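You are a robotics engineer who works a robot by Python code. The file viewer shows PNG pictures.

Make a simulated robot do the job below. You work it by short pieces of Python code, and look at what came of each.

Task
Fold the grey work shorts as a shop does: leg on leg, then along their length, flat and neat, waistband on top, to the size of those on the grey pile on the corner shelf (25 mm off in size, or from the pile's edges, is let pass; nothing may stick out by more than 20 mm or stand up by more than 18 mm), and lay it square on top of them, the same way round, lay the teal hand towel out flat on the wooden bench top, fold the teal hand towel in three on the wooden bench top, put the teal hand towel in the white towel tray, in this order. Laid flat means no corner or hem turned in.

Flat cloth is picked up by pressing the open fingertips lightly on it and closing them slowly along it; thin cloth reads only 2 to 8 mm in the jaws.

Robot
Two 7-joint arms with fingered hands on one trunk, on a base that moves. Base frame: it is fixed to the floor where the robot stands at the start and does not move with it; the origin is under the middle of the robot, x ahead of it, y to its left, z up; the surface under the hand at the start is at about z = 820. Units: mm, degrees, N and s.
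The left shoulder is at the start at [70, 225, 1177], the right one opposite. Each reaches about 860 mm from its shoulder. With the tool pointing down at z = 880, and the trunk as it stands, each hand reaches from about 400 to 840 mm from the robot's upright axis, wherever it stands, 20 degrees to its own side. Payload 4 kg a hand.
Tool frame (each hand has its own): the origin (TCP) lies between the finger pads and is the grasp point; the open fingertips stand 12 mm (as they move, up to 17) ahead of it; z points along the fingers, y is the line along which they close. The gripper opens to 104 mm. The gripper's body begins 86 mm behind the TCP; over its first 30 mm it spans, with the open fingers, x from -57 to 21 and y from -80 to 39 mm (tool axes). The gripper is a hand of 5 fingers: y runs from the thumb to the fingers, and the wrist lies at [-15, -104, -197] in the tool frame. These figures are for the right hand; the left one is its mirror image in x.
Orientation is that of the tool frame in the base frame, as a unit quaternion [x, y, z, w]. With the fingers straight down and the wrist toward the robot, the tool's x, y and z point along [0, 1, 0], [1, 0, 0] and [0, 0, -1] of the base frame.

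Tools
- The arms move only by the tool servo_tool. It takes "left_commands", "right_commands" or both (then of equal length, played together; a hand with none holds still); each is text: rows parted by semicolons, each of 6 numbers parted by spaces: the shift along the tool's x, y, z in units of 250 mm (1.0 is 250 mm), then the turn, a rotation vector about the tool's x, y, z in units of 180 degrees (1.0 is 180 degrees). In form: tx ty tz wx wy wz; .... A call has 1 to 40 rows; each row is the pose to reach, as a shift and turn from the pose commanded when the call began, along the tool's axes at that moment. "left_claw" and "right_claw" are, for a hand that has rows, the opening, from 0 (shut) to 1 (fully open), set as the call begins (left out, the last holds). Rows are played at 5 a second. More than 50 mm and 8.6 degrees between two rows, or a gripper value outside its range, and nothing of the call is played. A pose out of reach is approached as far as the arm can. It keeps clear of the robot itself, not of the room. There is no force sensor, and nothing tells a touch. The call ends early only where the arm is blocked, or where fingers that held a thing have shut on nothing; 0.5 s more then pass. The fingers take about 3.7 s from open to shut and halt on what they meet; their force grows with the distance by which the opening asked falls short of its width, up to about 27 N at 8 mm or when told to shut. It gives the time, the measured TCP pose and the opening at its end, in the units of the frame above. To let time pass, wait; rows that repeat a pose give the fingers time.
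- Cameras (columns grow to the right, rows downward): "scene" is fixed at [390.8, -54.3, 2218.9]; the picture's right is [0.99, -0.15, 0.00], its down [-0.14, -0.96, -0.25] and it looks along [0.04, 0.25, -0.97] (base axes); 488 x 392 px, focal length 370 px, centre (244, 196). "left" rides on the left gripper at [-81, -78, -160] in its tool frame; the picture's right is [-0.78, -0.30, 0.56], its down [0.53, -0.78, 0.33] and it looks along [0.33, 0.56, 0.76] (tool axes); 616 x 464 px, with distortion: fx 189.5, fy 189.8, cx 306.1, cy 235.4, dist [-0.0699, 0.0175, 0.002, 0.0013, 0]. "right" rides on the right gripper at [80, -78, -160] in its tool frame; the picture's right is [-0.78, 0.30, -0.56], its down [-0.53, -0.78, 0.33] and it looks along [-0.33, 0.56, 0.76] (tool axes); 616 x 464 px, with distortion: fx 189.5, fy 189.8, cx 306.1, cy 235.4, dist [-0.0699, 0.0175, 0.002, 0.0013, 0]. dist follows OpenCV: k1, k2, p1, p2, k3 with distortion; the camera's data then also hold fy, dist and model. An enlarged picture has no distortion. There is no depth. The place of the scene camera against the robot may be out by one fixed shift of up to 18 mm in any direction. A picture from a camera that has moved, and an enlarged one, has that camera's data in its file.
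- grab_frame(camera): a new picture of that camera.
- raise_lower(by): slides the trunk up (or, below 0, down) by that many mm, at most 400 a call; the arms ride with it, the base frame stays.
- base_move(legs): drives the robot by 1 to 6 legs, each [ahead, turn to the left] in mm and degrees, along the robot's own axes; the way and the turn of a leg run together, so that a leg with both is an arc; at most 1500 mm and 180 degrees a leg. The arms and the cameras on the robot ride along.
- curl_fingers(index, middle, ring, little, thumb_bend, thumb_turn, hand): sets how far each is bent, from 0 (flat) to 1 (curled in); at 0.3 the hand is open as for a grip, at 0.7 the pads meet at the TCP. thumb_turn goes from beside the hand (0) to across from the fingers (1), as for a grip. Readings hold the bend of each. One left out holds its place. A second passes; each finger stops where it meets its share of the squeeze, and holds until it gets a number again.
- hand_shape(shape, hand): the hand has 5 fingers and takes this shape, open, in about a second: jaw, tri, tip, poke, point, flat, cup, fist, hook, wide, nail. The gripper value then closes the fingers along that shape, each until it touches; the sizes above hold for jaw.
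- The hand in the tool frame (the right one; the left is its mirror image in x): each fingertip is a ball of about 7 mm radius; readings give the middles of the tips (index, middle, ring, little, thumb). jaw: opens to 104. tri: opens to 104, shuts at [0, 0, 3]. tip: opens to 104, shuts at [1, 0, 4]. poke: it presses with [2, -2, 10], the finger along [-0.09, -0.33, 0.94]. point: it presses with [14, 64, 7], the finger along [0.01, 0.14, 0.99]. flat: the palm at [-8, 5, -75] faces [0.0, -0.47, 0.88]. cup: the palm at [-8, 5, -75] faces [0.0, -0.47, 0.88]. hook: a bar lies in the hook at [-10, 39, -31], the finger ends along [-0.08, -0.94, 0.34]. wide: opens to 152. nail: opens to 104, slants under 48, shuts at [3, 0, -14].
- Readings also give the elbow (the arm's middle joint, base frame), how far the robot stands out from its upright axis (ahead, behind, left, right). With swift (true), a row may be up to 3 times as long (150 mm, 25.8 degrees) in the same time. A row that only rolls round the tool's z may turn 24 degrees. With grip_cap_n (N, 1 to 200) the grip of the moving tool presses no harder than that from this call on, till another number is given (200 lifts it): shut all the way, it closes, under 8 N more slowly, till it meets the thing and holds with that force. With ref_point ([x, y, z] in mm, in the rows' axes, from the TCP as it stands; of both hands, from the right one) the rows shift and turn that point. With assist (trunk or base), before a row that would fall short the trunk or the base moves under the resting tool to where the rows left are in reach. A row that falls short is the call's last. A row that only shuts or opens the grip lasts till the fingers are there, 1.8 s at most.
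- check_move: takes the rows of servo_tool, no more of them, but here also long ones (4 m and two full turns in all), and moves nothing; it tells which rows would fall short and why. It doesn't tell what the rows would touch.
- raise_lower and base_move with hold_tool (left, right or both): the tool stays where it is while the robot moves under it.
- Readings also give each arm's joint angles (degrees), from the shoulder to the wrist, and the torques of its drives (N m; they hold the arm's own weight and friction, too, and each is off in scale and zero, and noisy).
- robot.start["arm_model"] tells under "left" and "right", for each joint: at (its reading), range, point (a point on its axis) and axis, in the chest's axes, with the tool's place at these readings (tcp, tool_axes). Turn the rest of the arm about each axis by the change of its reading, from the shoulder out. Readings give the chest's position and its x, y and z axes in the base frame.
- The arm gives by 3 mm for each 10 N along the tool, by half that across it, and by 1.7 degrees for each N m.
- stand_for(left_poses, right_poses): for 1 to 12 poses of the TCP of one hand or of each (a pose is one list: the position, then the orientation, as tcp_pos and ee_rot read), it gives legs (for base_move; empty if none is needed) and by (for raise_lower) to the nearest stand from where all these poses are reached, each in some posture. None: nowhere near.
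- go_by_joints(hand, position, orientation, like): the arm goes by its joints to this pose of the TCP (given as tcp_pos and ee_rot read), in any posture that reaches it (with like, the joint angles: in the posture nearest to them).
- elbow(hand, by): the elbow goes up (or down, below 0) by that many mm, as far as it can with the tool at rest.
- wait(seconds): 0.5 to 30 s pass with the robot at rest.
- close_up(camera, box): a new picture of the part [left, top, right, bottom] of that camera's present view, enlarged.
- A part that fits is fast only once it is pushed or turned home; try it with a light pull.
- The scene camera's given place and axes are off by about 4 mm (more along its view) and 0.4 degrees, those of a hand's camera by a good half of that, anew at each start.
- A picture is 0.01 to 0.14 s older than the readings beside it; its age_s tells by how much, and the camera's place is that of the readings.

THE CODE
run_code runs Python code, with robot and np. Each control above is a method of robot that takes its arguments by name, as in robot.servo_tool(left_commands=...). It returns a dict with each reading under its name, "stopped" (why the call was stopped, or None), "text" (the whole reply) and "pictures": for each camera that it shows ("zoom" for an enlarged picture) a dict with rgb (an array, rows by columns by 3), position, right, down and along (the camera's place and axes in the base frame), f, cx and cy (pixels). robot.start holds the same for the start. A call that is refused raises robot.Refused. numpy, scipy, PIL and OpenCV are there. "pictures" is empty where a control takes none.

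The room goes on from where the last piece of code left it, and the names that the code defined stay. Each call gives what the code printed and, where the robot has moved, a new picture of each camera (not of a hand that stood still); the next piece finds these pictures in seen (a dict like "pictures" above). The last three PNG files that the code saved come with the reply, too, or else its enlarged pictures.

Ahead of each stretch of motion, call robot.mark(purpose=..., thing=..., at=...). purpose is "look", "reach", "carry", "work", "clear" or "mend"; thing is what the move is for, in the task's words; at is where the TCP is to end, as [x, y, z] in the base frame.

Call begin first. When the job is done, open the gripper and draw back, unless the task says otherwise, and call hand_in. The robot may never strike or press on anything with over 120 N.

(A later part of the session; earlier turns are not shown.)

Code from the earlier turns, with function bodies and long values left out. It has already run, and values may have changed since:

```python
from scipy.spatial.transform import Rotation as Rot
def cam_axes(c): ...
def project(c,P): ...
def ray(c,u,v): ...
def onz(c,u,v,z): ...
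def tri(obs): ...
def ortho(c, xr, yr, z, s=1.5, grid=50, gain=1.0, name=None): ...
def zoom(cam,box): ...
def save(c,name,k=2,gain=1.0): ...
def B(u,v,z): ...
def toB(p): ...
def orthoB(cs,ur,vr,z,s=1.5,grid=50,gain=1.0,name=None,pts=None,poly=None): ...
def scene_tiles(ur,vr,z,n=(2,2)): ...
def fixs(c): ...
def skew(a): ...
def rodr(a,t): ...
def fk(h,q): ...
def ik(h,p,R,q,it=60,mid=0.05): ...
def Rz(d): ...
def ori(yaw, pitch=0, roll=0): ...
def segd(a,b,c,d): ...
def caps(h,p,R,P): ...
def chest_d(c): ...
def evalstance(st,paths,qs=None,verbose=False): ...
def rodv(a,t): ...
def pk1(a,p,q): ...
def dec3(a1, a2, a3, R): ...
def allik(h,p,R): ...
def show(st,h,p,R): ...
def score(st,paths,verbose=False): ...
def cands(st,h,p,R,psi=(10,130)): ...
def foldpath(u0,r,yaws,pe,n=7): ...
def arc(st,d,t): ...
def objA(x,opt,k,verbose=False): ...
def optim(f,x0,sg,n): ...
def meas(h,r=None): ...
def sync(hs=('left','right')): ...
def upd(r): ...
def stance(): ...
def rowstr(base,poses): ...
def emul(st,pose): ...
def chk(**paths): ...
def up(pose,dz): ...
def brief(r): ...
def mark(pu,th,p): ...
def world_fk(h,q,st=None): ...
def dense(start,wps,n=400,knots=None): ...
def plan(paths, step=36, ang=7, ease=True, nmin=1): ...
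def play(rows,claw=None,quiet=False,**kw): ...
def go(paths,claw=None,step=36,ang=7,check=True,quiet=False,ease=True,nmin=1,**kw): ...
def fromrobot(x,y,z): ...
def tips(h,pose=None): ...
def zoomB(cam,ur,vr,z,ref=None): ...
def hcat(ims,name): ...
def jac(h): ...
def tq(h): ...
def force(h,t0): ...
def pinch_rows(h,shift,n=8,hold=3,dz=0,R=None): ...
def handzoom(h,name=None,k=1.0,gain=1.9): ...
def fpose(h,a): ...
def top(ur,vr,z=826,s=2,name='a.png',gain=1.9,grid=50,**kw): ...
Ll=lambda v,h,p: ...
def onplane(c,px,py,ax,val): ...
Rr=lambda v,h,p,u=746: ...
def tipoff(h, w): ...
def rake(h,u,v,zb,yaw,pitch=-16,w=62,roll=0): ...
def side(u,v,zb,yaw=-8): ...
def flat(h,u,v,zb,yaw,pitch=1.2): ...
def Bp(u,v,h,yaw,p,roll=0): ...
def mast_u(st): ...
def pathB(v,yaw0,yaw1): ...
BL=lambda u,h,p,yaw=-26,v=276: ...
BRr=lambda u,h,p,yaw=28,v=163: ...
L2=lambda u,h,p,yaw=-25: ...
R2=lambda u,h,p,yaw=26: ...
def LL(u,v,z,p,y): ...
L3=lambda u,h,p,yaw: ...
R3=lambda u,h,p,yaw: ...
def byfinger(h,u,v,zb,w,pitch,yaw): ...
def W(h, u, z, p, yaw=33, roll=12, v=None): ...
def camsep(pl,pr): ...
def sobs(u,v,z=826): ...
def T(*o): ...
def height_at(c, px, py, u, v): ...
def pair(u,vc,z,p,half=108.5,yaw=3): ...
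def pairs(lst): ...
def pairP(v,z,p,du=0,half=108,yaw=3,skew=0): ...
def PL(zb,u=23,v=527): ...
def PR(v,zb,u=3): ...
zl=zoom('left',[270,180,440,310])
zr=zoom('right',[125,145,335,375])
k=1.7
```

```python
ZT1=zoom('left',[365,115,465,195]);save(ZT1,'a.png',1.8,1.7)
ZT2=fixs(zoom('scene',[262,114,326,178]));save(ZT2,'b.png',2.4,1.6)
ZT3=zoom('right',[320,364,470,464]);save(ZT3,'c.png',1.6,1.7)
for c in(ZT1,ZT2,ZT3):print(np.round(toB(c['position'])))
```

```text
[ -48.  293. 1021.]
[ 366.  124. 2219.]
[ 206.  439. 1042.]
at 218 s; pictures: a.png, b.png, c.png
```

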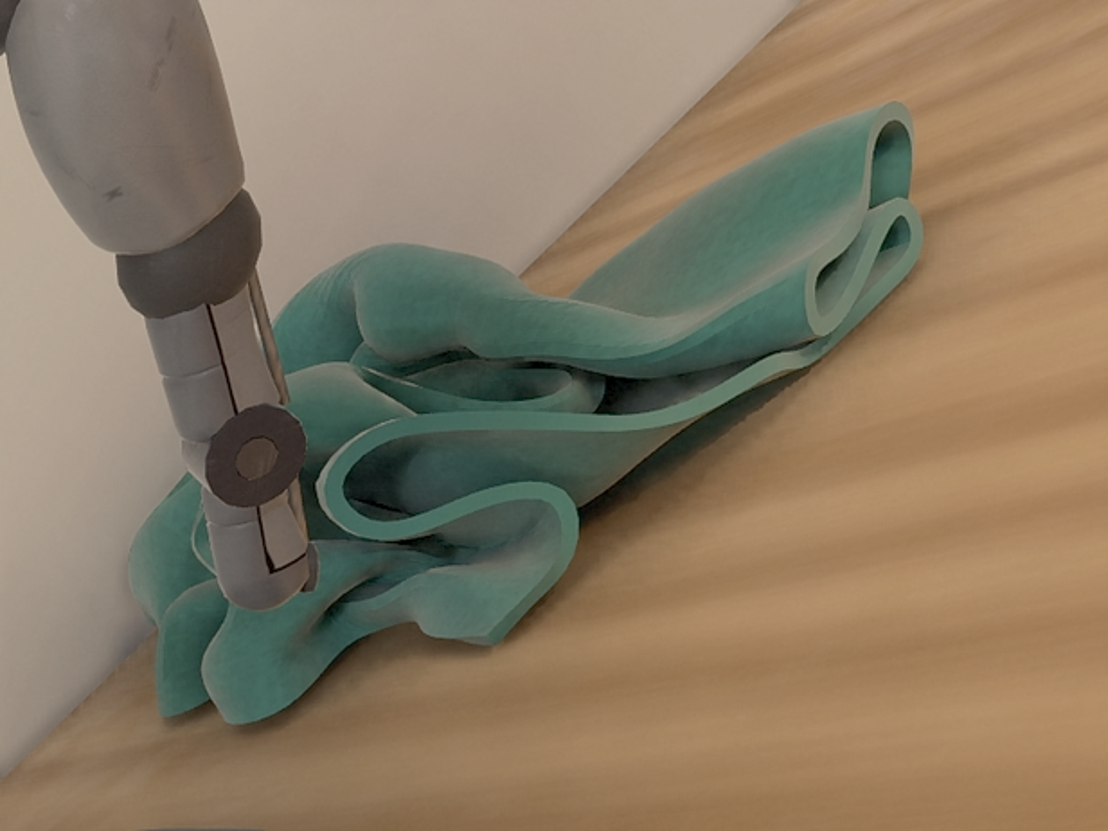

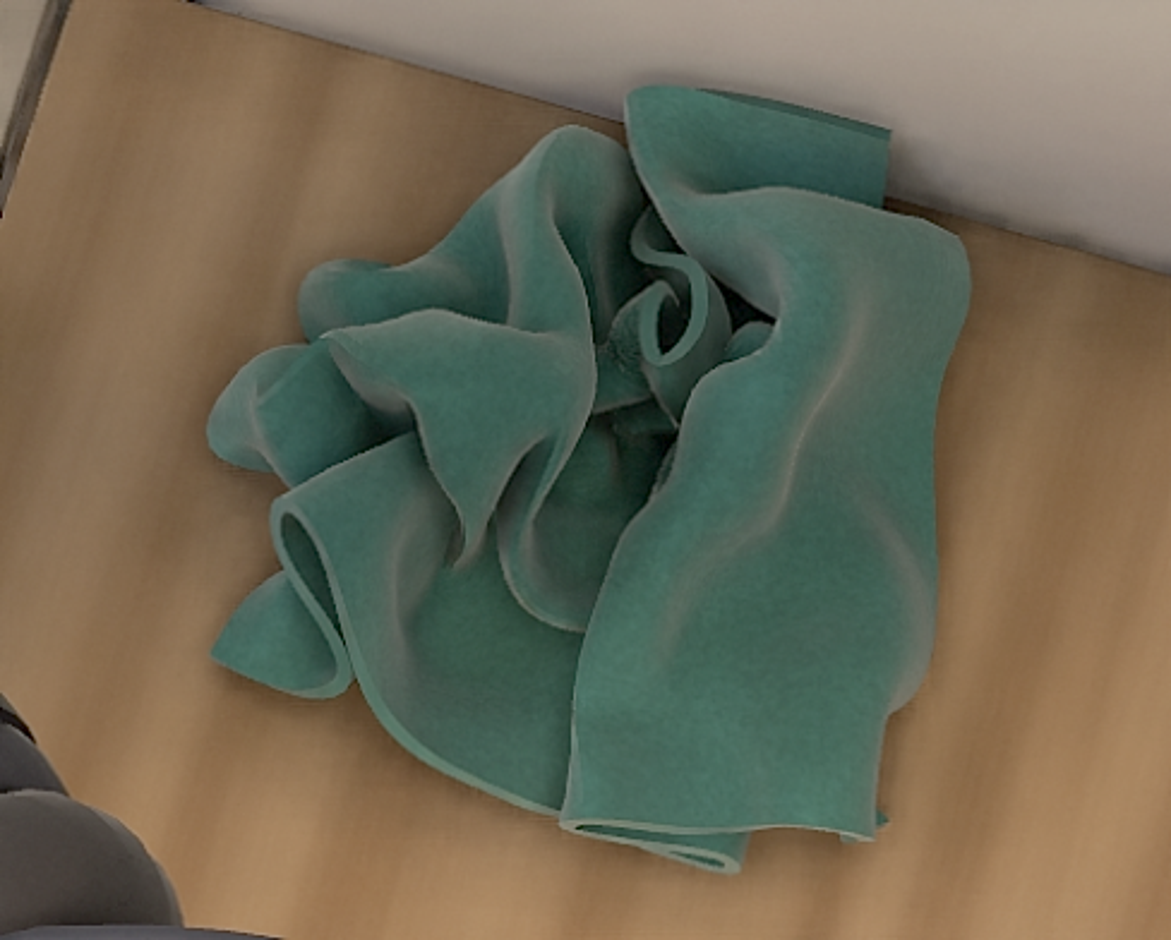

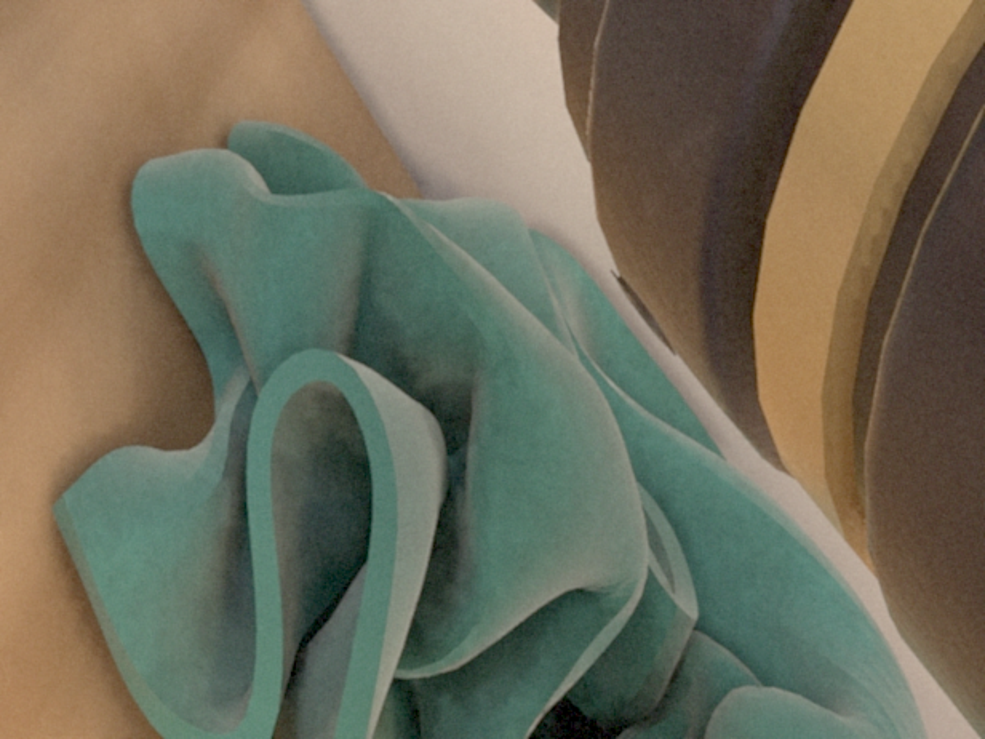

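```python
import inspect
s=robot.grab_frame(camera='scene')
c=s['pictures']['scene']
save(c,'scene_now.png',2)
top((200,620),(500,860),z=840,s=3,name='towel_top.png')
```

```text
at 220 s; pictures: scene_now.png, towel_top.png
```

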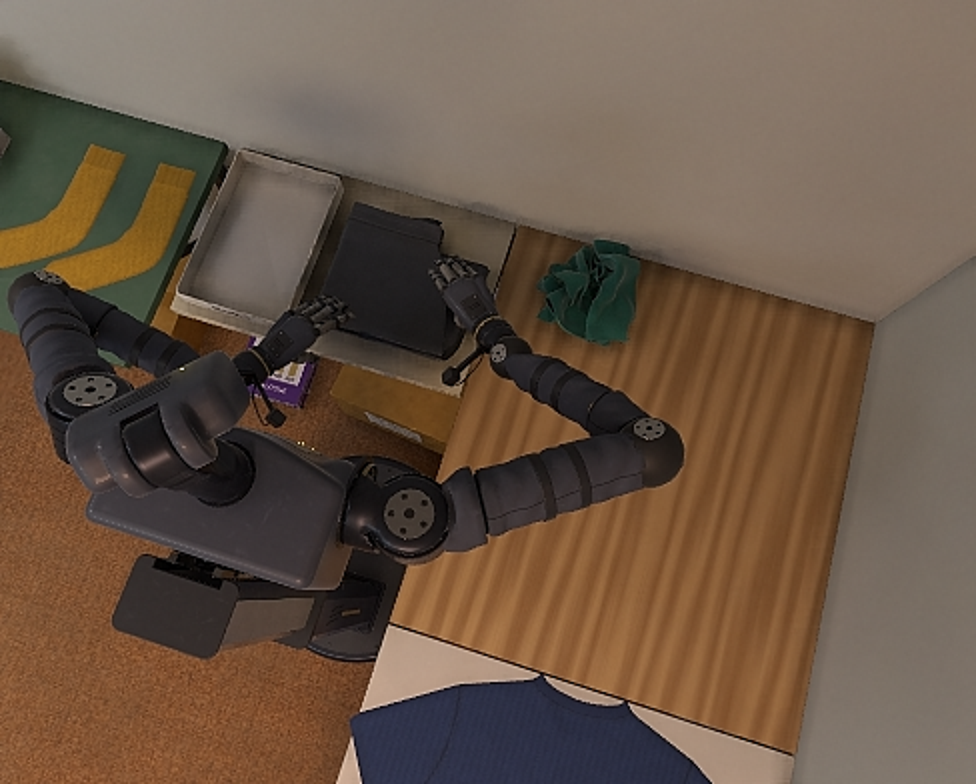

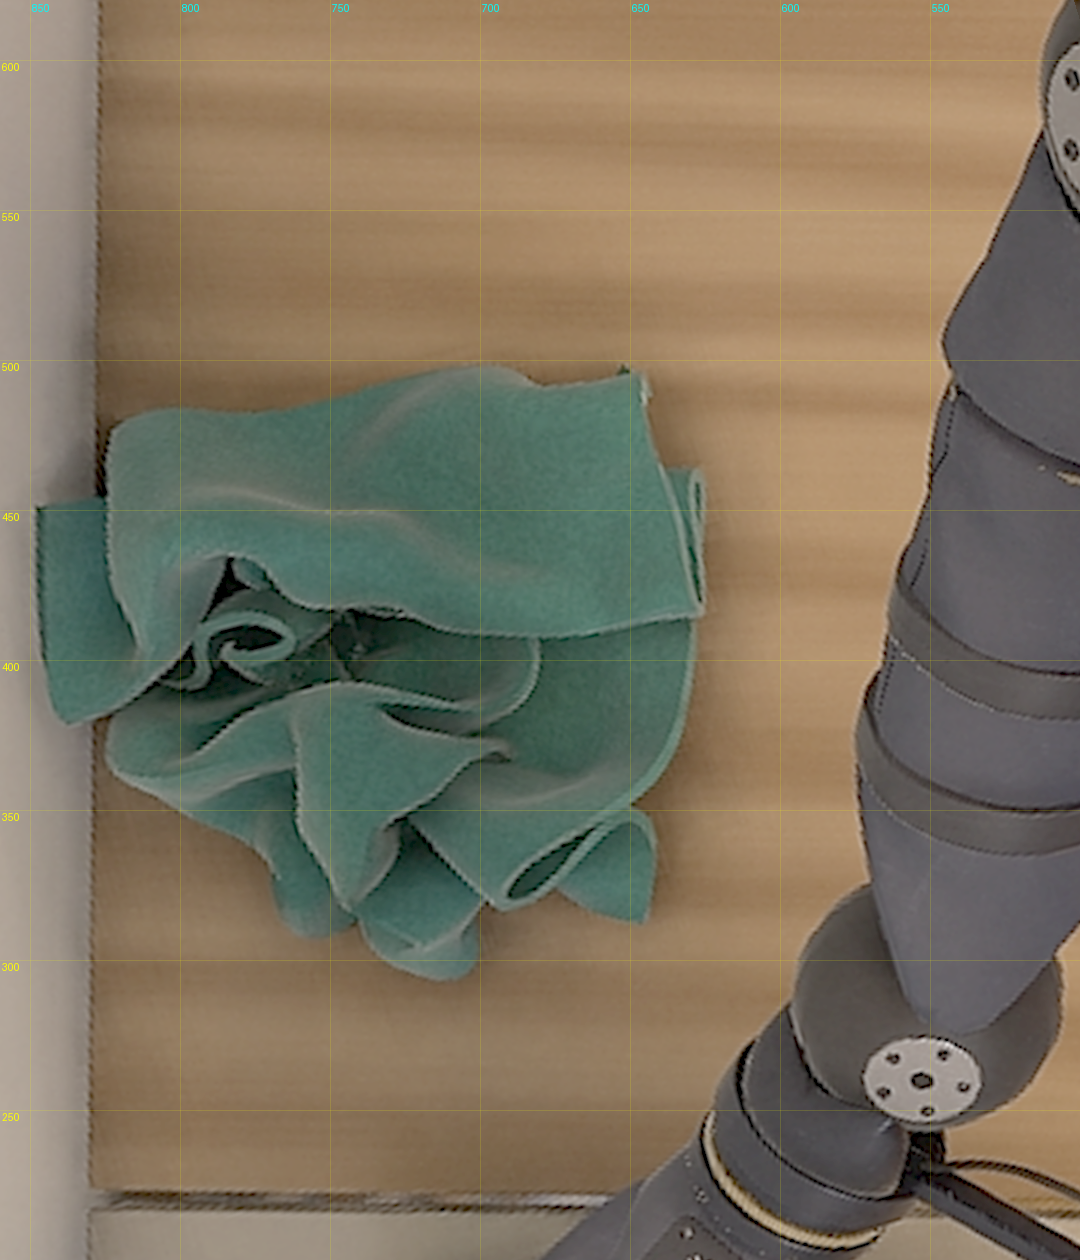

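```python
ims=[]
for h in ['left','right']:
    cs=zoomB(h,(280,520),(600,840),850)
    c=cs[1]
    print(h,toB(c['position']),c['rgb'].shape,c['f'])
    save(c,f'tw_{h}.png',1.6,1.9)
    globals()['Z_'+h]=c
cs=zoomB('scene',(280,520),(600,860),850);Z_scene=cs[1];print(Z_scene['rgb'].shape,toB(Z_scene['position']))
save(Z_scene,'tw_scene.png',2.4,2.0)
```

```text
left [ -47.95941495  293.09190456 1021.1       ] (462, 616, 3) 850.6
right [ 205.5854319   439.34760747 1041.5       ] (462, 616, 3) 357.9
(392, 488, 3) [ 366.13325479  124.44670385 2218.9       ]
at 223 s; pictures: tw_left.png, tw_right.png, tw_scene.png
```

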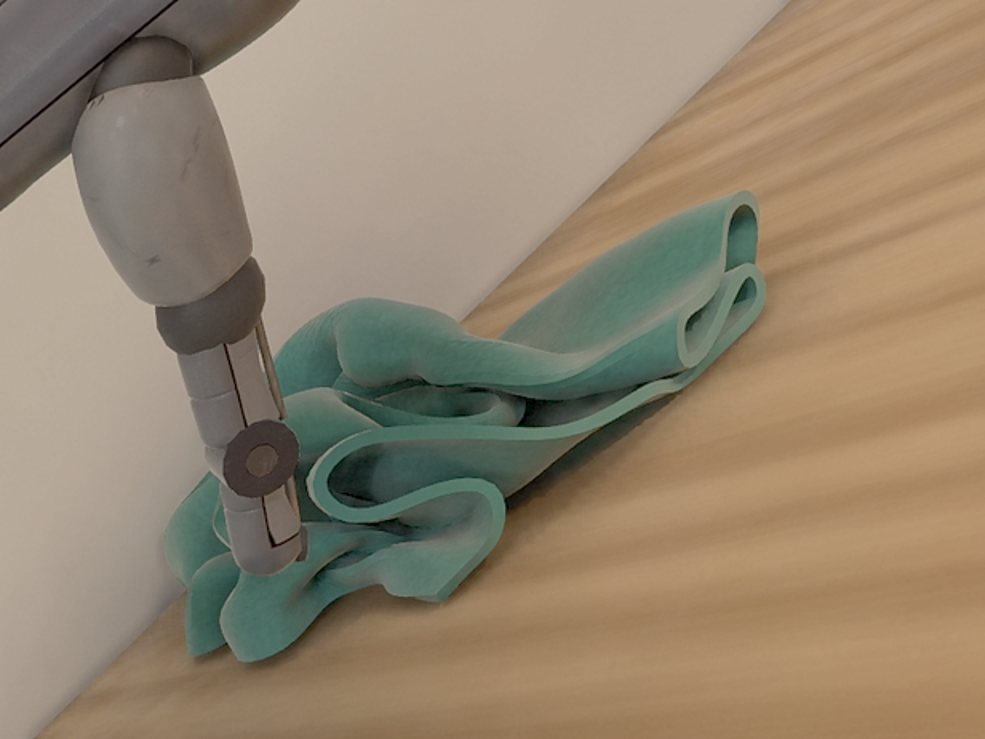

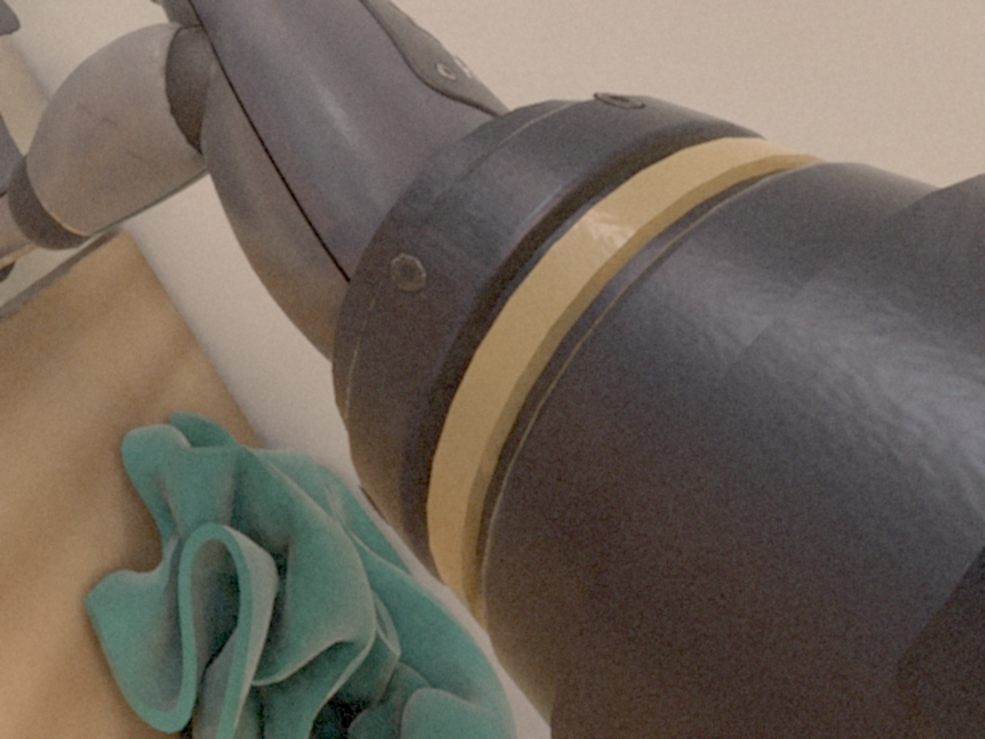

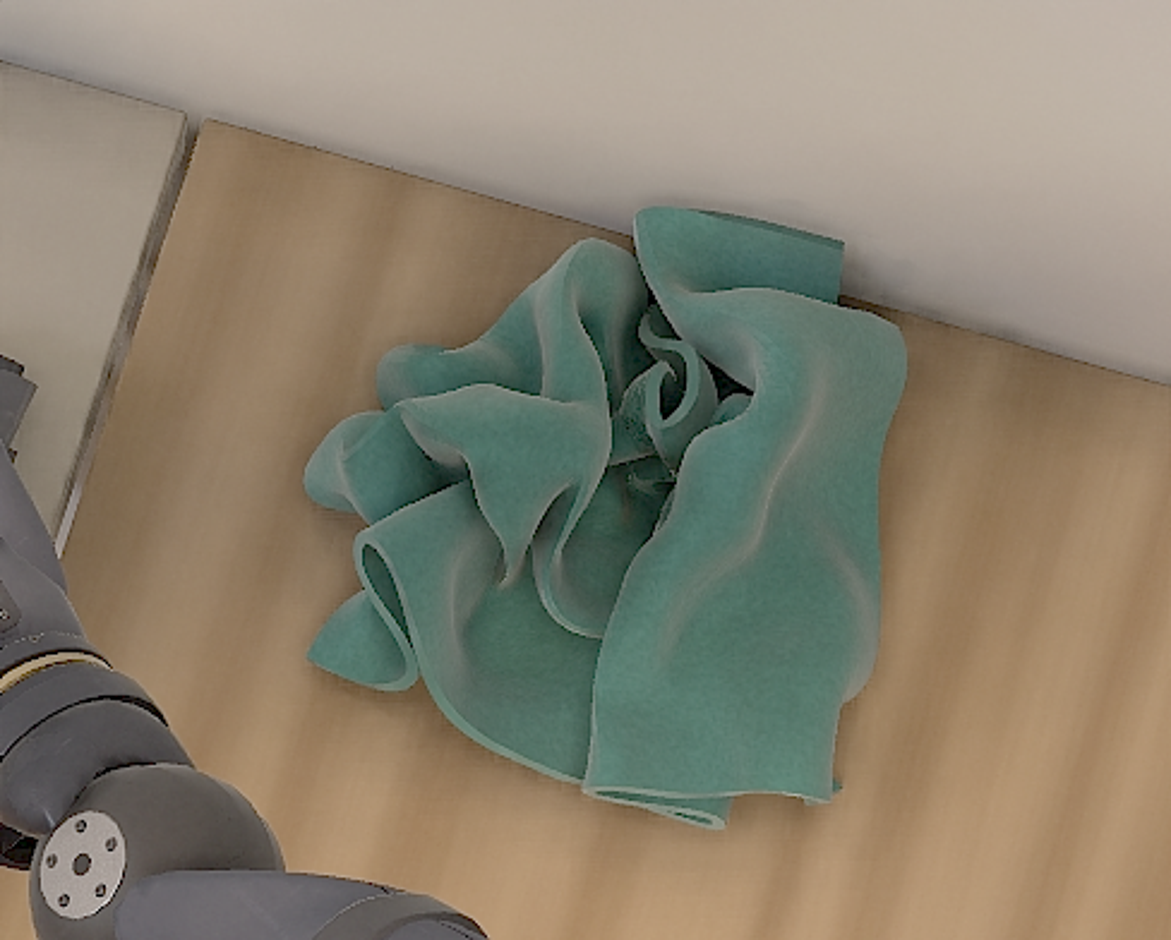

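```python
ZL,ZR,ZS=Z_left,Z_right,Z_scene
L=lambda x,y:(ZL,x/1.6,y/1.6); Rr=lambda x,y:(ZR,x/1.6,y/1.6); S=lambda x,y:(ZS,x/2.4,y/2.4)
print('a',T(L(440,599),Rr(88,600),S(309,658)),T(L(440,599),Rr(88,600)),T(L(440,599),S(309,658)))
print('a short edge notch',T(L(388,590),Rr(118,573),S(335,612)))
print('loop1',T(L(497,497),Rr(178,728),S(405,685)))
print('loop2',T(L(313,478),Rr(213,531),S(366,540)))
print('fold463',T(L(762,290),S(722,825)))
print('fold415',T(L(683,345),S(587,790)))
print('arch top',T(L(742,195),S(808,798)))
print('arch side',T(L(756,225),S(828,800)))
print('b tip on z',[np.round(toB(onz(ZS,841/2.4,788/2.4,z))) for z in (824,835,850)])
# edge curve by epipolar matching
def curve(pl,n=200):
    pl=np.array(pl,float);d=np.r_[0,np.cumsum(np.linalg.norm(np.diff(pl,axis=0),axis=1))];t=np.linspace(0,d[-1],n)
    return np.c_[np.interp(t,d,pl[:,0]),np.interp(t,d,pl[:,1])]
pairs_=[((440,599),(309,658)),((470,563),(350,680)),((497,520),(392,689)),((478,482),(413,665)),((420,497),(390,625)),((365,519),(362,575)),((313,478),(366,540)),((370,432),(392,570)),((470,432),(410,640)),((545,434),(440,708)),((630,400),(510,757)),((680,385),(585,783)),((762,295),(720,826)),((742,270),(705,810)),((695,362),(600,795)),((683,325),(590,789)),((722,272),(730,793)),((730,208),(790,796)),((748,196),(815,801)),((756,240),(830,800))]
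P=[]
for a,b in pairs_:
    p,e=T(L(*a),S(*b));P.append(p);print(p,e)
P=np.array(P);print(np.linalg.norm(np.diff(P,axis=0),axis=1).sum())
c=zoom('scene',[286,150,326,182]);save(c,'b_scene.png',2.2,2.0)
```

```text
a (array([310.5, 654.1, 824.2]), [2.3, 0.7, 2.9]) (array([309.7, 655.4, 824.5]), [0.8, 0.8]) (array([310.8, 654. , 824.1]), [2.6, 2.6])
a short edge notch (array([313.7, 671.6, 829.4]), [4.7, 1.4, 4.1])
loop1 (array([345.5, 649.4, 839. ]), [2.6, 1.9, 3.4])
loop2 (array([317.7, 681.1, 873.7]), [4.9, 3.5, 4.2])
fold463 (array([462.4, 633.9, 829.2]), [2.3, 2.3])
fold415 (array([414.9, 629.2, 838.8]), [2.0, 2.0])
arch top (array([485.6, 642.8, 854.6]), [3.0, 3.0])
arch side (array([493.8, 648.7, 840.3]), [2.3, 2.3])
b tip on z [array([500., 658., 824.]), array([498., 654., 835.]), array([497., 648., 850.])]
[310.8 654.  824.1] [2.6, 2.6]
[326.  650.4 826.6] [3.7, 3.7]
[341.2 648.9 831.8] [3.1, 3.1]
[346.3 653.9 844.5] [2.5, 2.5]
[334.5 663.9 850.7] [3.4, 3.4]
[321.3 676.  854.8] [2.3, 2.3]
[318.8 681.4 876. ] [4.0, 4.0]
[332.1 669.5 879.5] [1.0, 1.0]
[345.3 651.9 862.8] [1.2, 1.2]
[360.  639.1 847.7] [1.0, 1.0]
[387.5 632.2 838.1] [0.7, 0.7]
[414.4 635.5 826.3] [1.4, 1.4]
[461.9 634.  827.7] [2.4, 2.4]
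[455.  632.6 840.9] [1.7, 1.7]
[420.  631.9 829.9] [1.9, 1.9]
[415.7 627.4 845. ] [1.8, 1.8]
[461.3 641.7 840.5] [2.4, 2.4]
[479.3 642.6 854. ] [3.7, 3.7]
[488.3 643.1 852.6] [2.9, 2.9]
[494.9 651.1 834.9] [2.4, 2.4]
449.2210290192087
at 225 s; pictures: b_scene.png
```

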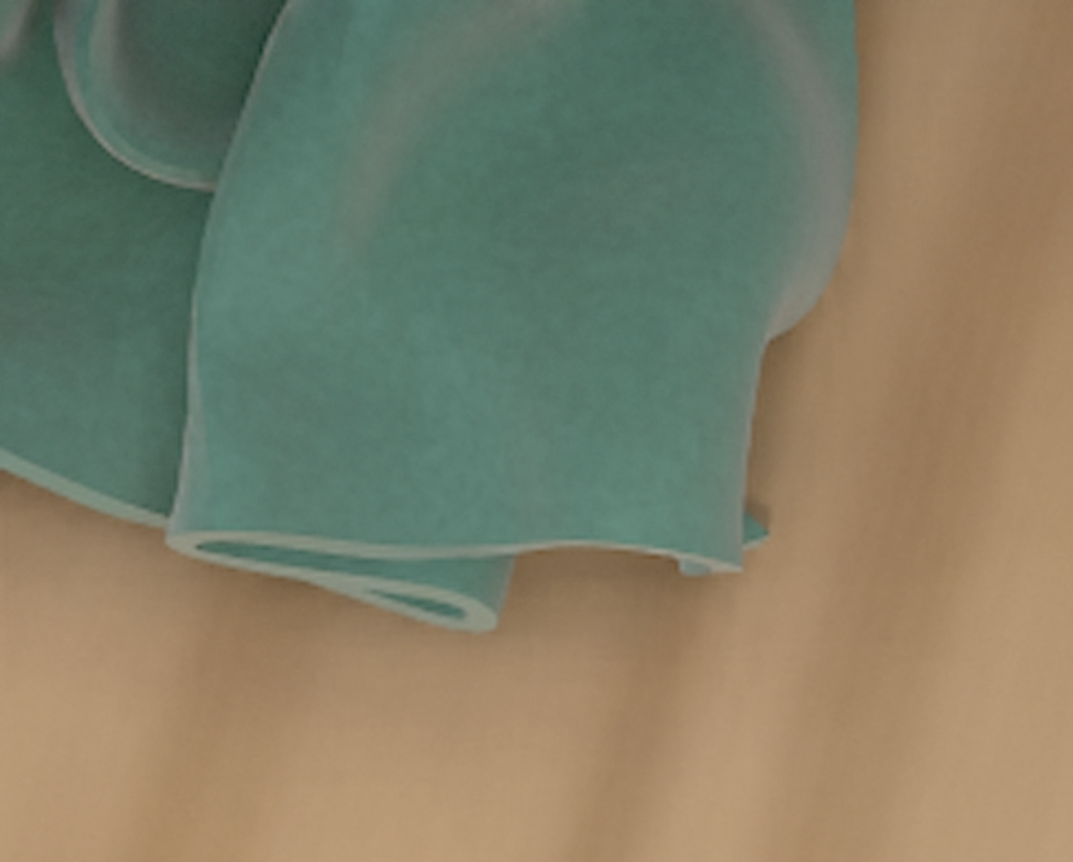

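```python
def Pz(u,v,z,yaw,pitch=0,roll=0): return (B(u,v,z),ori(yaw,pitch,roll))
def zrot(az,el,phi):
    # tool z with azimuth az, pitch el from straight down, then rolled about its own z by phi
    return ori(az,el)@Rot.from_euler('z',phi,degrees=True).as_matrix()
Rb=zrot(90,45,40);print(np.round([toB(Rb[:,i]) for i in range(3)],2))
Rb=zrot(90,45,-40);print(np.round([toB(Rb[:,i]) for i in range(3)],2))
u0,v0=300,55
stages={
'grip':({'left':[Pz(250,520,950,55,15),Pz(305,650,833,55)],'right':[(B(492,675,845),zrot(90,45,40)),Pz(720,480,1000,80,35)]},[(23,105,50,1200),(23,105,55,1170),(60,140,50,1200),(60,140,55,1200)]),
'lay':({'left':[Pz(u0+370,v0+480,1150,-10,20),Pz(u0+200,v0+480,980,-10,30),Pz(u0+20,v0+480,850,-10,35)],'right':[Pz(u0+370,v0+20,1150,10,20),Pz(u0+200,v0+20,980,10,30),Pz(u0+20,v0+20,850,10,35)]},[(23,105,10,1257),(23,105,20,1257),(23,105,20,1320),(60,140,15,1300),(-40,105,15,1257)]),
'foldR':({'left':[Pz(u0+25,v0+20,833,-90),Pz(u0+25,v0+170,980,-90,10),Pz(u0+25,v0+320,860,-90,35)],'right':[Pz(u0+275,v0+20,833,90),Pz(u0+275,v0+170,980,90,-10),Pz(u0+275,v0+320,860,90,-30)]},[(23,105,0,1257),(23,105,10,1257),(23,105,20,1257),(60,140,10,1257),(60,140,0,1257)]),
'foldL':({'left':[Pz(u0+25,v0+480,833,90),Pz(u0+25,v0+330,980,90,10),Pz(u0+25,v0+180,860,90,35)],'right':[Pz(u0+275,v0+480,833,90),Pz(u0+275,v0+330,980,90,10),Pz(u0+275,v0+180,860,90,35)]},[(23,105,45,1257),(60,50,50,1257),(60,0,50,1257),(100,-50,55,1257),(100,-100,60,1257)]),
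'foldL2':({'left':[Pz(u0+25,v0+480,833,-70),Pz(u0+25,v0+330,980,-70,-10),Pz(u0+25,v0+180,860,-70,-30)],'right':[Pz(u0+275,v0+480,833,90),Pz(u0+275,v0+330,980,90,10),Pz(u0+275,v0+180,860,90,35)]},[(23,105,20,1257),(23,105,30,1257),(60,140,20,1257),(60,140,30,1257)]),
}
for k,(p,sts) in stages.items():
    print(k,[(st,round(score(st,p))) for st in sts])
```

```text
[[-0.77  0.45  0.45]
 [ 0.64  0.54  0.54]
 [-0.    0.71 -0.71]]
[[-0.77 -0.45 -0.45]
 [-0.64  0.54  0.54]
 [-0.    0.71 -0.71]]
grip [((23, 105, 50, 1200), 10), ((23, 105, 55, 1170), 12), ((60, 140, 50, 1200), 1), ((60, 140, 55, 1200), 5)]
lay [((23, 105, 10, 1257), 8), ((23, 105, 20, 1257), 2), ((23, 105, 20, 1320), 10), ((60, 140, 15, 1300), -99), ((-40, 105, 15, 1257), 13)]
foldR [((23, 105, 0, 1257), -99), ((23, 105, 10, 1257), -99), ((23, 105, 20, 1257), -99), ((60, 140, 10, 1257), -99), ((60, 140, 0, 1257), -99)]
foldL [((23, 105, 45, 1257), -99), ((60, 50, 50, 1257), -99), ((60, 0, 50, 1257), -99), ((100, -50, 55, 1257), -99), ((100, -100, 60, 1257), -99)]
foldL2 [((23, 105, 20, 1257), -99), ((23, 105, 30, 1257), -99), ((60, 140, 20, 1257), -99), ((60, 140, 30, 1257), 13)]
at 225 s; pictures: none, as the robot has not moved
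```

```python
for k,st in [('grip',(23,105,52,1180)),('lay',(23,105,15,1300)),('foldR',(23,105,10,1257)),('foldL',(60,0,50,1257)),('foldL2',(23,105,30,1257)),('foldL2',(60,140,30,1257))]:
    print(k,st);score(st,stages[k][0],True)
for h in ['left','right']: print([j['range'] for j in robot.start['arm_model'][h]['joints']] if 'joints' in robot.start['arm_model'][h] else robot.start['arm_model'][h].keys())
```

```text
grip (23, 105, 52, 1180)
0 left 11 12 [  17.    2.  -35.  133.  -20. -103.   28.]
0 right 42 78 [ 59.  19. -85.  67. -25. -35. 126.]
  arms 66
1 left 49 90 [ 74.  33. -95.  94.  38. -66.  79.]
1 right 69 54 [ 48.  47. -31.  75.  86. -37. -31.]
  arms 295
lay (23, 105, 15, 1300)
0 left 69 78 [ 80.  46. -73.  75.  79. -40.   2.]
0 right 30 66 [ 62.  44. -55. 114.  26. -83.  60.]
  arms 281
1 left 40 18 [  6.  18.  14. 104.  55. -58. -38.]
1 right 10 12 [-12.  16. -26. 134. -31. -61.  40.]
  arms 289
2 left 38 42 [-27.  15.  26. 102.  96. -46. -83.]
2 right 18 12 [  9.  36. -98. 117. -66. -97. 103.]
  arms 272
foldR (23, 105, 10, 1257)
0 left 34 24 [ 16.  11. -55. 110.  44. -80. -38.]
0 right 62 84 [ 59.  39. -82.  80.  98. -48. -53.]
  arms 116
1 left 14 30 [ 15.  25. -21. 130.  76. -98. -41.]
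1 right 40 90 [ 84.  17. -92.  75.  97. -60. -25.]
  arms 116
2 left 36 72 [   4.   52.  -25.   92.  124.  -79. -101.]
2 right none
foldL (60, 0, 50, 1257)
0 left 36 102 [  76.   22. -111.   85.   42.  -79.  121.]
0 right none
1 left 20 126 [ 108.    0. -125.  111.   70.  -92.  152.]
1 right 52 48 [ 43.  33. -36.  92.  56. -63.  -7.]
  arms 20
2 left none
2 right 46 36 [ -6.  26.   5.  98.  87. -45. -66.]
foldL2 (23, 105, 30, 1257)
0 left 54 90 [ 57.  51. -81.  84. 110. -60. -83.]
0 right none
1 left 27 66 [ 56.  40. -61. 117.  83. -83. -32.]
1 right 55 84 [ 75.  32. -85.  83.  89. -40. -15.]
  arms 121
2 left 33 72 [ 61.  10. -94. 105.  60. -82.  -4.]
2 right 58 48 [ 14.  35. -21.  85. 105. -47. -77.]
  arms 119
foldL2 (60, 140, 30, 1257)
0 left 48 78 [ 38.  53. -59.  96.  96. -66. -74.]
0 right 13 24 [ 51. -10. -36.  38.  44. -56. -38.]
  arms 124
1 left 18 54 [ 43.  35. -50. 126.  75. -93. -26.]
1 right 48 48 [ 45.  28. -43.  96.  63. -66. -16.]
  arms 121
2 left 25 66 [ 56.   7. -94. 110.  55. -87.   3.]
2 right 50 42 [  2.  31.  -8.  94.  98. -53. -75.]
  arms 119
dict_keys(['at', 'range', 'point', 'axis', 'slides', 'tcp', 'tool_axes'])
dict_keys(['at', 'range', 'point', 'axis', 'slides', 'tcp', 'tool_axes'])
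at 225 s; pictures: none, as the robot has not moved
```

```python
TW='teal hand towel'
print(stance())
mark('reach',TW,B(471,440,945))
r=upd(robot.base_move(legs=[[0,-40],[50,0]]));sync();brief(r);print(stance())
```

```text
(np.float64(23.32603657712996), np.float64(105.43659714540486), np.float64(89.48048841960407), np.float64(1256.5))
t 228.5 stopped None stance [  58.6  146.3   49.6 1256.4]
  left [243.1 465.  933.5] dcmd [0. 0. 0.] w 101.1 q [51.1, 52.4, -112.8, 139.6, -42.9, -67.0, 95.2] elb [-155.  628. 1115.]
  right [472.4 443.3 942.8] dcmd [0. 0. 0.] w 96.5 q [86.0, 59.2, -124.1, 117.4, -46.9, -17.3, 120.7] elb [ 599.   11. 1233.]
(np.float64(58.57651611486368), np.float64(146.25881771655722), np.float64(49.627471360971796), np.float64(1256.4))
at 229 s; pictures: scene, right, left
```

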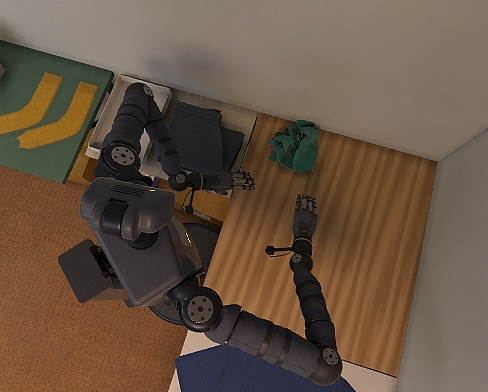

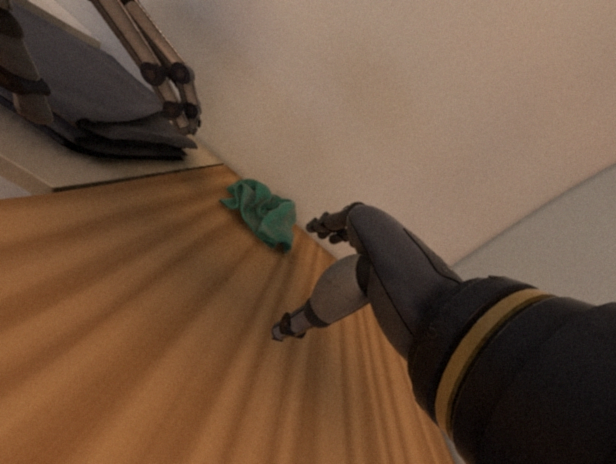

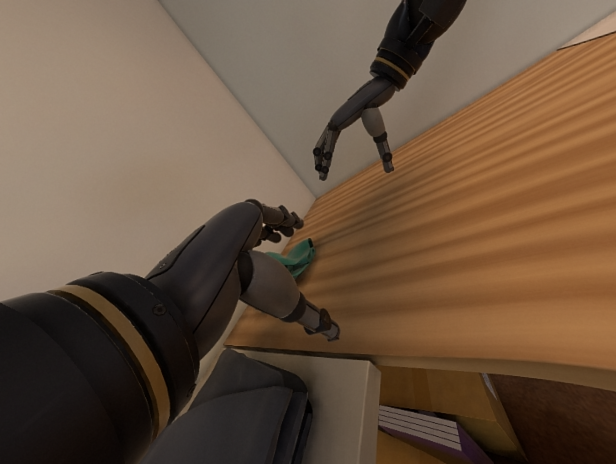

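```python
Z2R=zoomB('right',(290,520),(620,720),845)[1];save(Z2R,'r.png',1.8,2.0);print(toB(Z2R['position']),Z2R['f'])
Z2b=zoomB('right',(440,520),(630,700),840)[1];save(Z2b,'rb.png',1.5,2.0);print(Z2b['f'])
Z2L=zoomB('left',(420,520),(620,720),845)[1];save(Z2L,'l.png',1.5,2.0);print(toB(Z2L['position']),Z2L['f'])
```

```text
[ 409.43660624  283.05548125 1041.1       ] 969.5
2077.7
[ 121.466166    332.48508315 1021.3       ] 2082.1
at 232 s; pictures: r.png, rb.png, l.png
```

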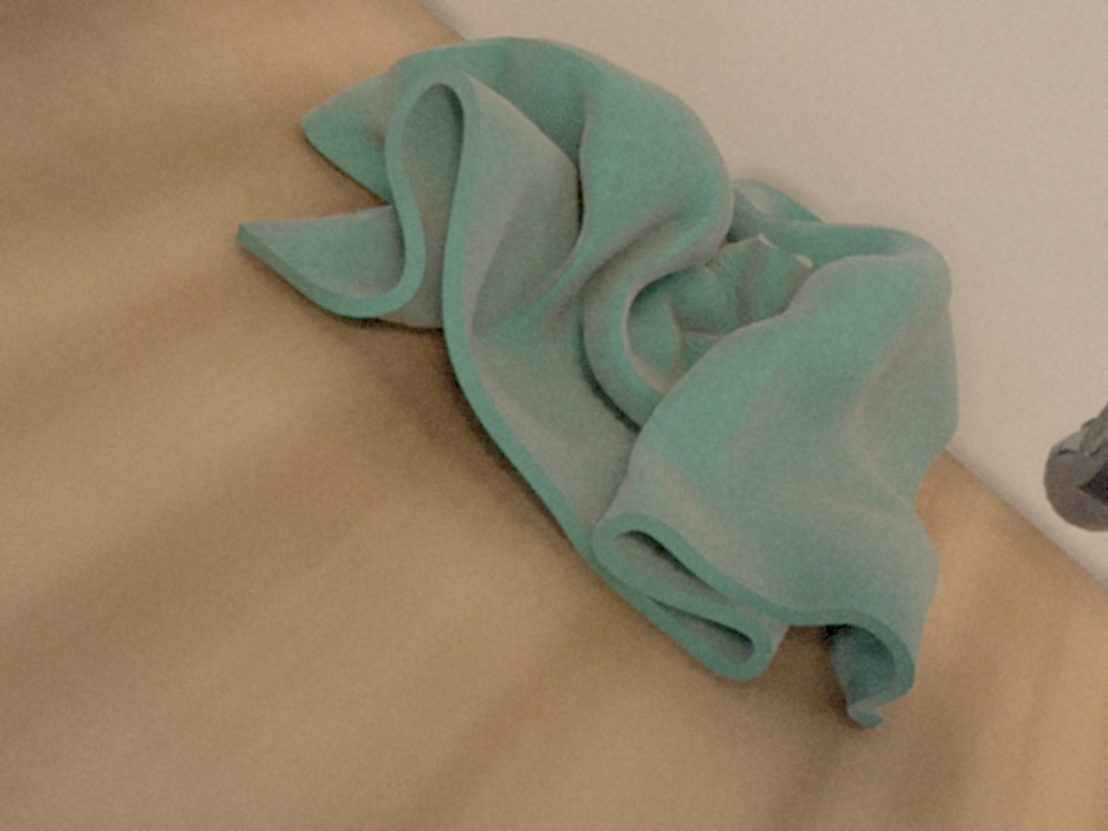

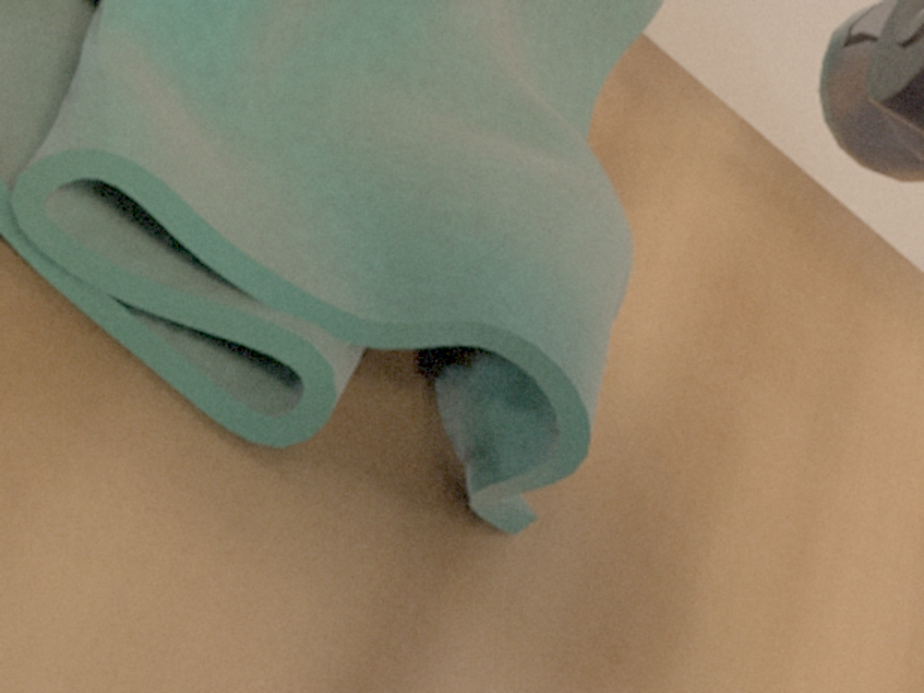

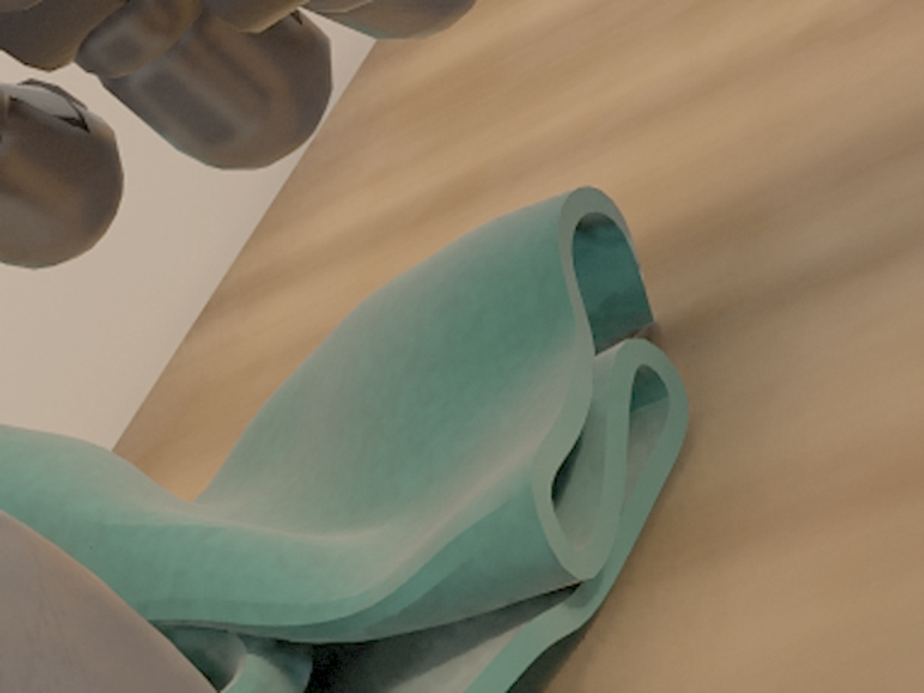

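```python
RB=lambda x,y:(Z2b,x/1.5,y/1.5);L2=lambda x,y:(Z2L,x/1.5,y/1.5);R2=lambda x,y:(Z2R,x/1.8,y/1.8)
for n,p in dict(tab1=(515,531),tab2=(536,517),knee=(472,503),foot1=(466,465),foot2=(440,390),foot3=(425,372),nose=(270,445),nose2=(362,350)).items():
    print(n,[np.round(toB(onz(Z2b,p[0]/1.5,p[1]/1.5,z))) for z in (822,827,835)])
print('tab',T(RB(530,520),S(841,788)))
print('knee',T(RB(480,497),L2(655,325)))
print('arch out',T(RB(575,440),L2(625,230)),T(RB(575,440),S(829,801)))
print('arch top',T(RB(520,350),L2(575,205)),T(RB(520,350),S(805,797)))
print('arch in',T(RB(370,335),L2(585,345)),T(RB(370,335),S(735,793)))
print('nose',T(RB(318,385),L2(645,352)),T(RB(300,425),L2(678,400)))
print('a',T(R2(238,238),Rr(88,600),L(440,599)),T(R2(238,238),S(309,658)))
for n,p in dict(a=(238,238),e1=(300,285),e2=(345,308),s1=(300,222),s2=(392,208)).items():
    print(n,[np.round(toB(onz(Z2R,p[0]/1.8,p[1]/1.8,z))) for z in (824,830,840)])
print(tipoff('right',40),tipoff('right',20),tips('right'))
```

```text
tab1 [array([499., 658., 822.]), array([497., 649., 827.]), array([494., 636., 835.])]
tab2 [array([502., 665., 822.]), array([500., 656., 827.]), array([496., 642., 835.])]
knee [array([492., 657., 822.]), array([490., 648., 827.]), array([487., 635., 835.])]
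foot1 [array([489., 664., 822.]), array([487., 655., 827.]), array([484., 641., 835.])]
foot2 [array([481., 676., 822.]), array([479., 667., 827.]), array([477., 653., 835.])]
foot3 [array([478., 678., 822.]), array([476., 669., 827.]), array([474., 654., 835.])]
nose [array([462., 636., 822.]), array([461., 628., 827.]), array([459., 615., 835.])]
nose2 [array([468., 671., 822.]), array([467., 662., 827.]), array([464., 648., 835.])]
tab (array([499.6, 657.8, 825.1]), [0.2, 0.2])
knee (array([491.8, 655.7, 824.5]), [0.3, 0.3])
arch out (array([494.3, 649.5, 842.9]), [0.8, 0.8]) (array([493.8, 644.1, 846.7]), [0.8, 0.8])
arch top (array([478. , 639.1, 856.4]), [1.5, 1.5]) (array([482.3, 641.1, 853.4]), [3.7, 3.7])
arch in (array([463.2, 644.3, 840.8]), [1.0, 1.0]) (array([463.2, 639.3, 842.5]), [0.7, 0.7])
nose (array([461.2, 633.9, 836.4]), [1.2, 1.2]) (array([463.8, 638.4, 825.8]), [0.1, 0.1])
a (array([312.1, 657.9, 821.5]), [1.7, 0.7, 2.1]) (array([313. , 652.6, 822.5]), [0.7, 0.7])
a [array([314., 650., 824.]), array([317., 640., 830.]), array([321., 623., 840.])]
e1 [array([330., 651., 824.]), array([333., 641., 830.]), array([336., 624., 840.])]
e2 [array([340., 655., 824.]), array([342., 645., 830.]), array([345., 628., 840.])]
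s1 [array([317., 674., 824.]), array([320., 663., 830.]), array([324., 645., 840.])]
s2 [array([325., 710., 824.]), array([328., 698., 830.]), array([331., 678., 840.])]
[-2.7 27.   3.9] [-2.7 17.   3.9] [[457.19466594 492.1325333  967.70561442]
 [474.3557447  497.21982025 969.91398196]
 [490.64153826 498.32158989 973.68744614]
 [507.70037865 489.25044001 989.35940212]
 [481.09366567 393.20698479 911.61895233]]
at 232 s; pictures: none, as the robot has not moved
```

```python
Rb=zrot(88,50,35);wb=46
def bythumb(h,u,v,z,w,R): return (B(u,v,z)-R@np.array([0,-(w/2+7.5),2.8]),R)
gb=bythumb('right',479,655,829.5,wb,Rb);print(toB(gb[0]))
pre=(gb[0]-Rb[:,2]*52,Rb)
mid=(B(482,545,922),zrot(92,43,18))
score(stance(),{'right':[mid,pre,gb]},True)
mark('reach',TW,gb[0])
r=go({'right':[mid,pre]},claw={'right':wb/104},step=30,ang=6)
print(tips('right'))
ZR3=zoomB('right',(440,530),(600,700),850)[1];save(ZR3,'r.png',1.6,2.0)
ZL3=zoomB('left',(440,530),(540,700),870)[1];save(ZL3,'l.png',1.6,2.0)
```

```text
[496.96903586 668.29555847 850.43876489]
0 right 41 30 [ 10.  22. -26. 103.  29. -22.   8.]
1 right 47 60 [ 37.  24. -69.  81. -49. -34. 125.]
2 right 37 54 [ 37.  15. -65.  65. -62. -28. 135.]
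t 234.4 stopped None stance [  55.8  143.    49.6 1256.2]
  left [240.7 462.5 934.8] dcmd [-2.4 -2.5  1.3] w 101.1 q [51.1, 52.5, -112.8, 139.7, -42.8, -66.9, 95.2] elb [-156.  629. 1115.]
  right [493.2 625.8 886. ] dcmd [-2.3 -2.7  2.1] w 46.7 q [58.7, 26.1, -102.3, 81.7, -41.9, -49.3, 146.8] elb [ 537.  164. 1094.]
[[506.4637436  646.5019347  904.49943903]
 [520.06776407 639.58846576 897.00580342]
 [533.41096813 630.49370361 893.27965169]
 [546.0847433  617.3277962  895.87470563]
 [474.99709115 611.97650225 864.77873539]]
at 234 s; pictures: scene, right, r.png, l.png
```

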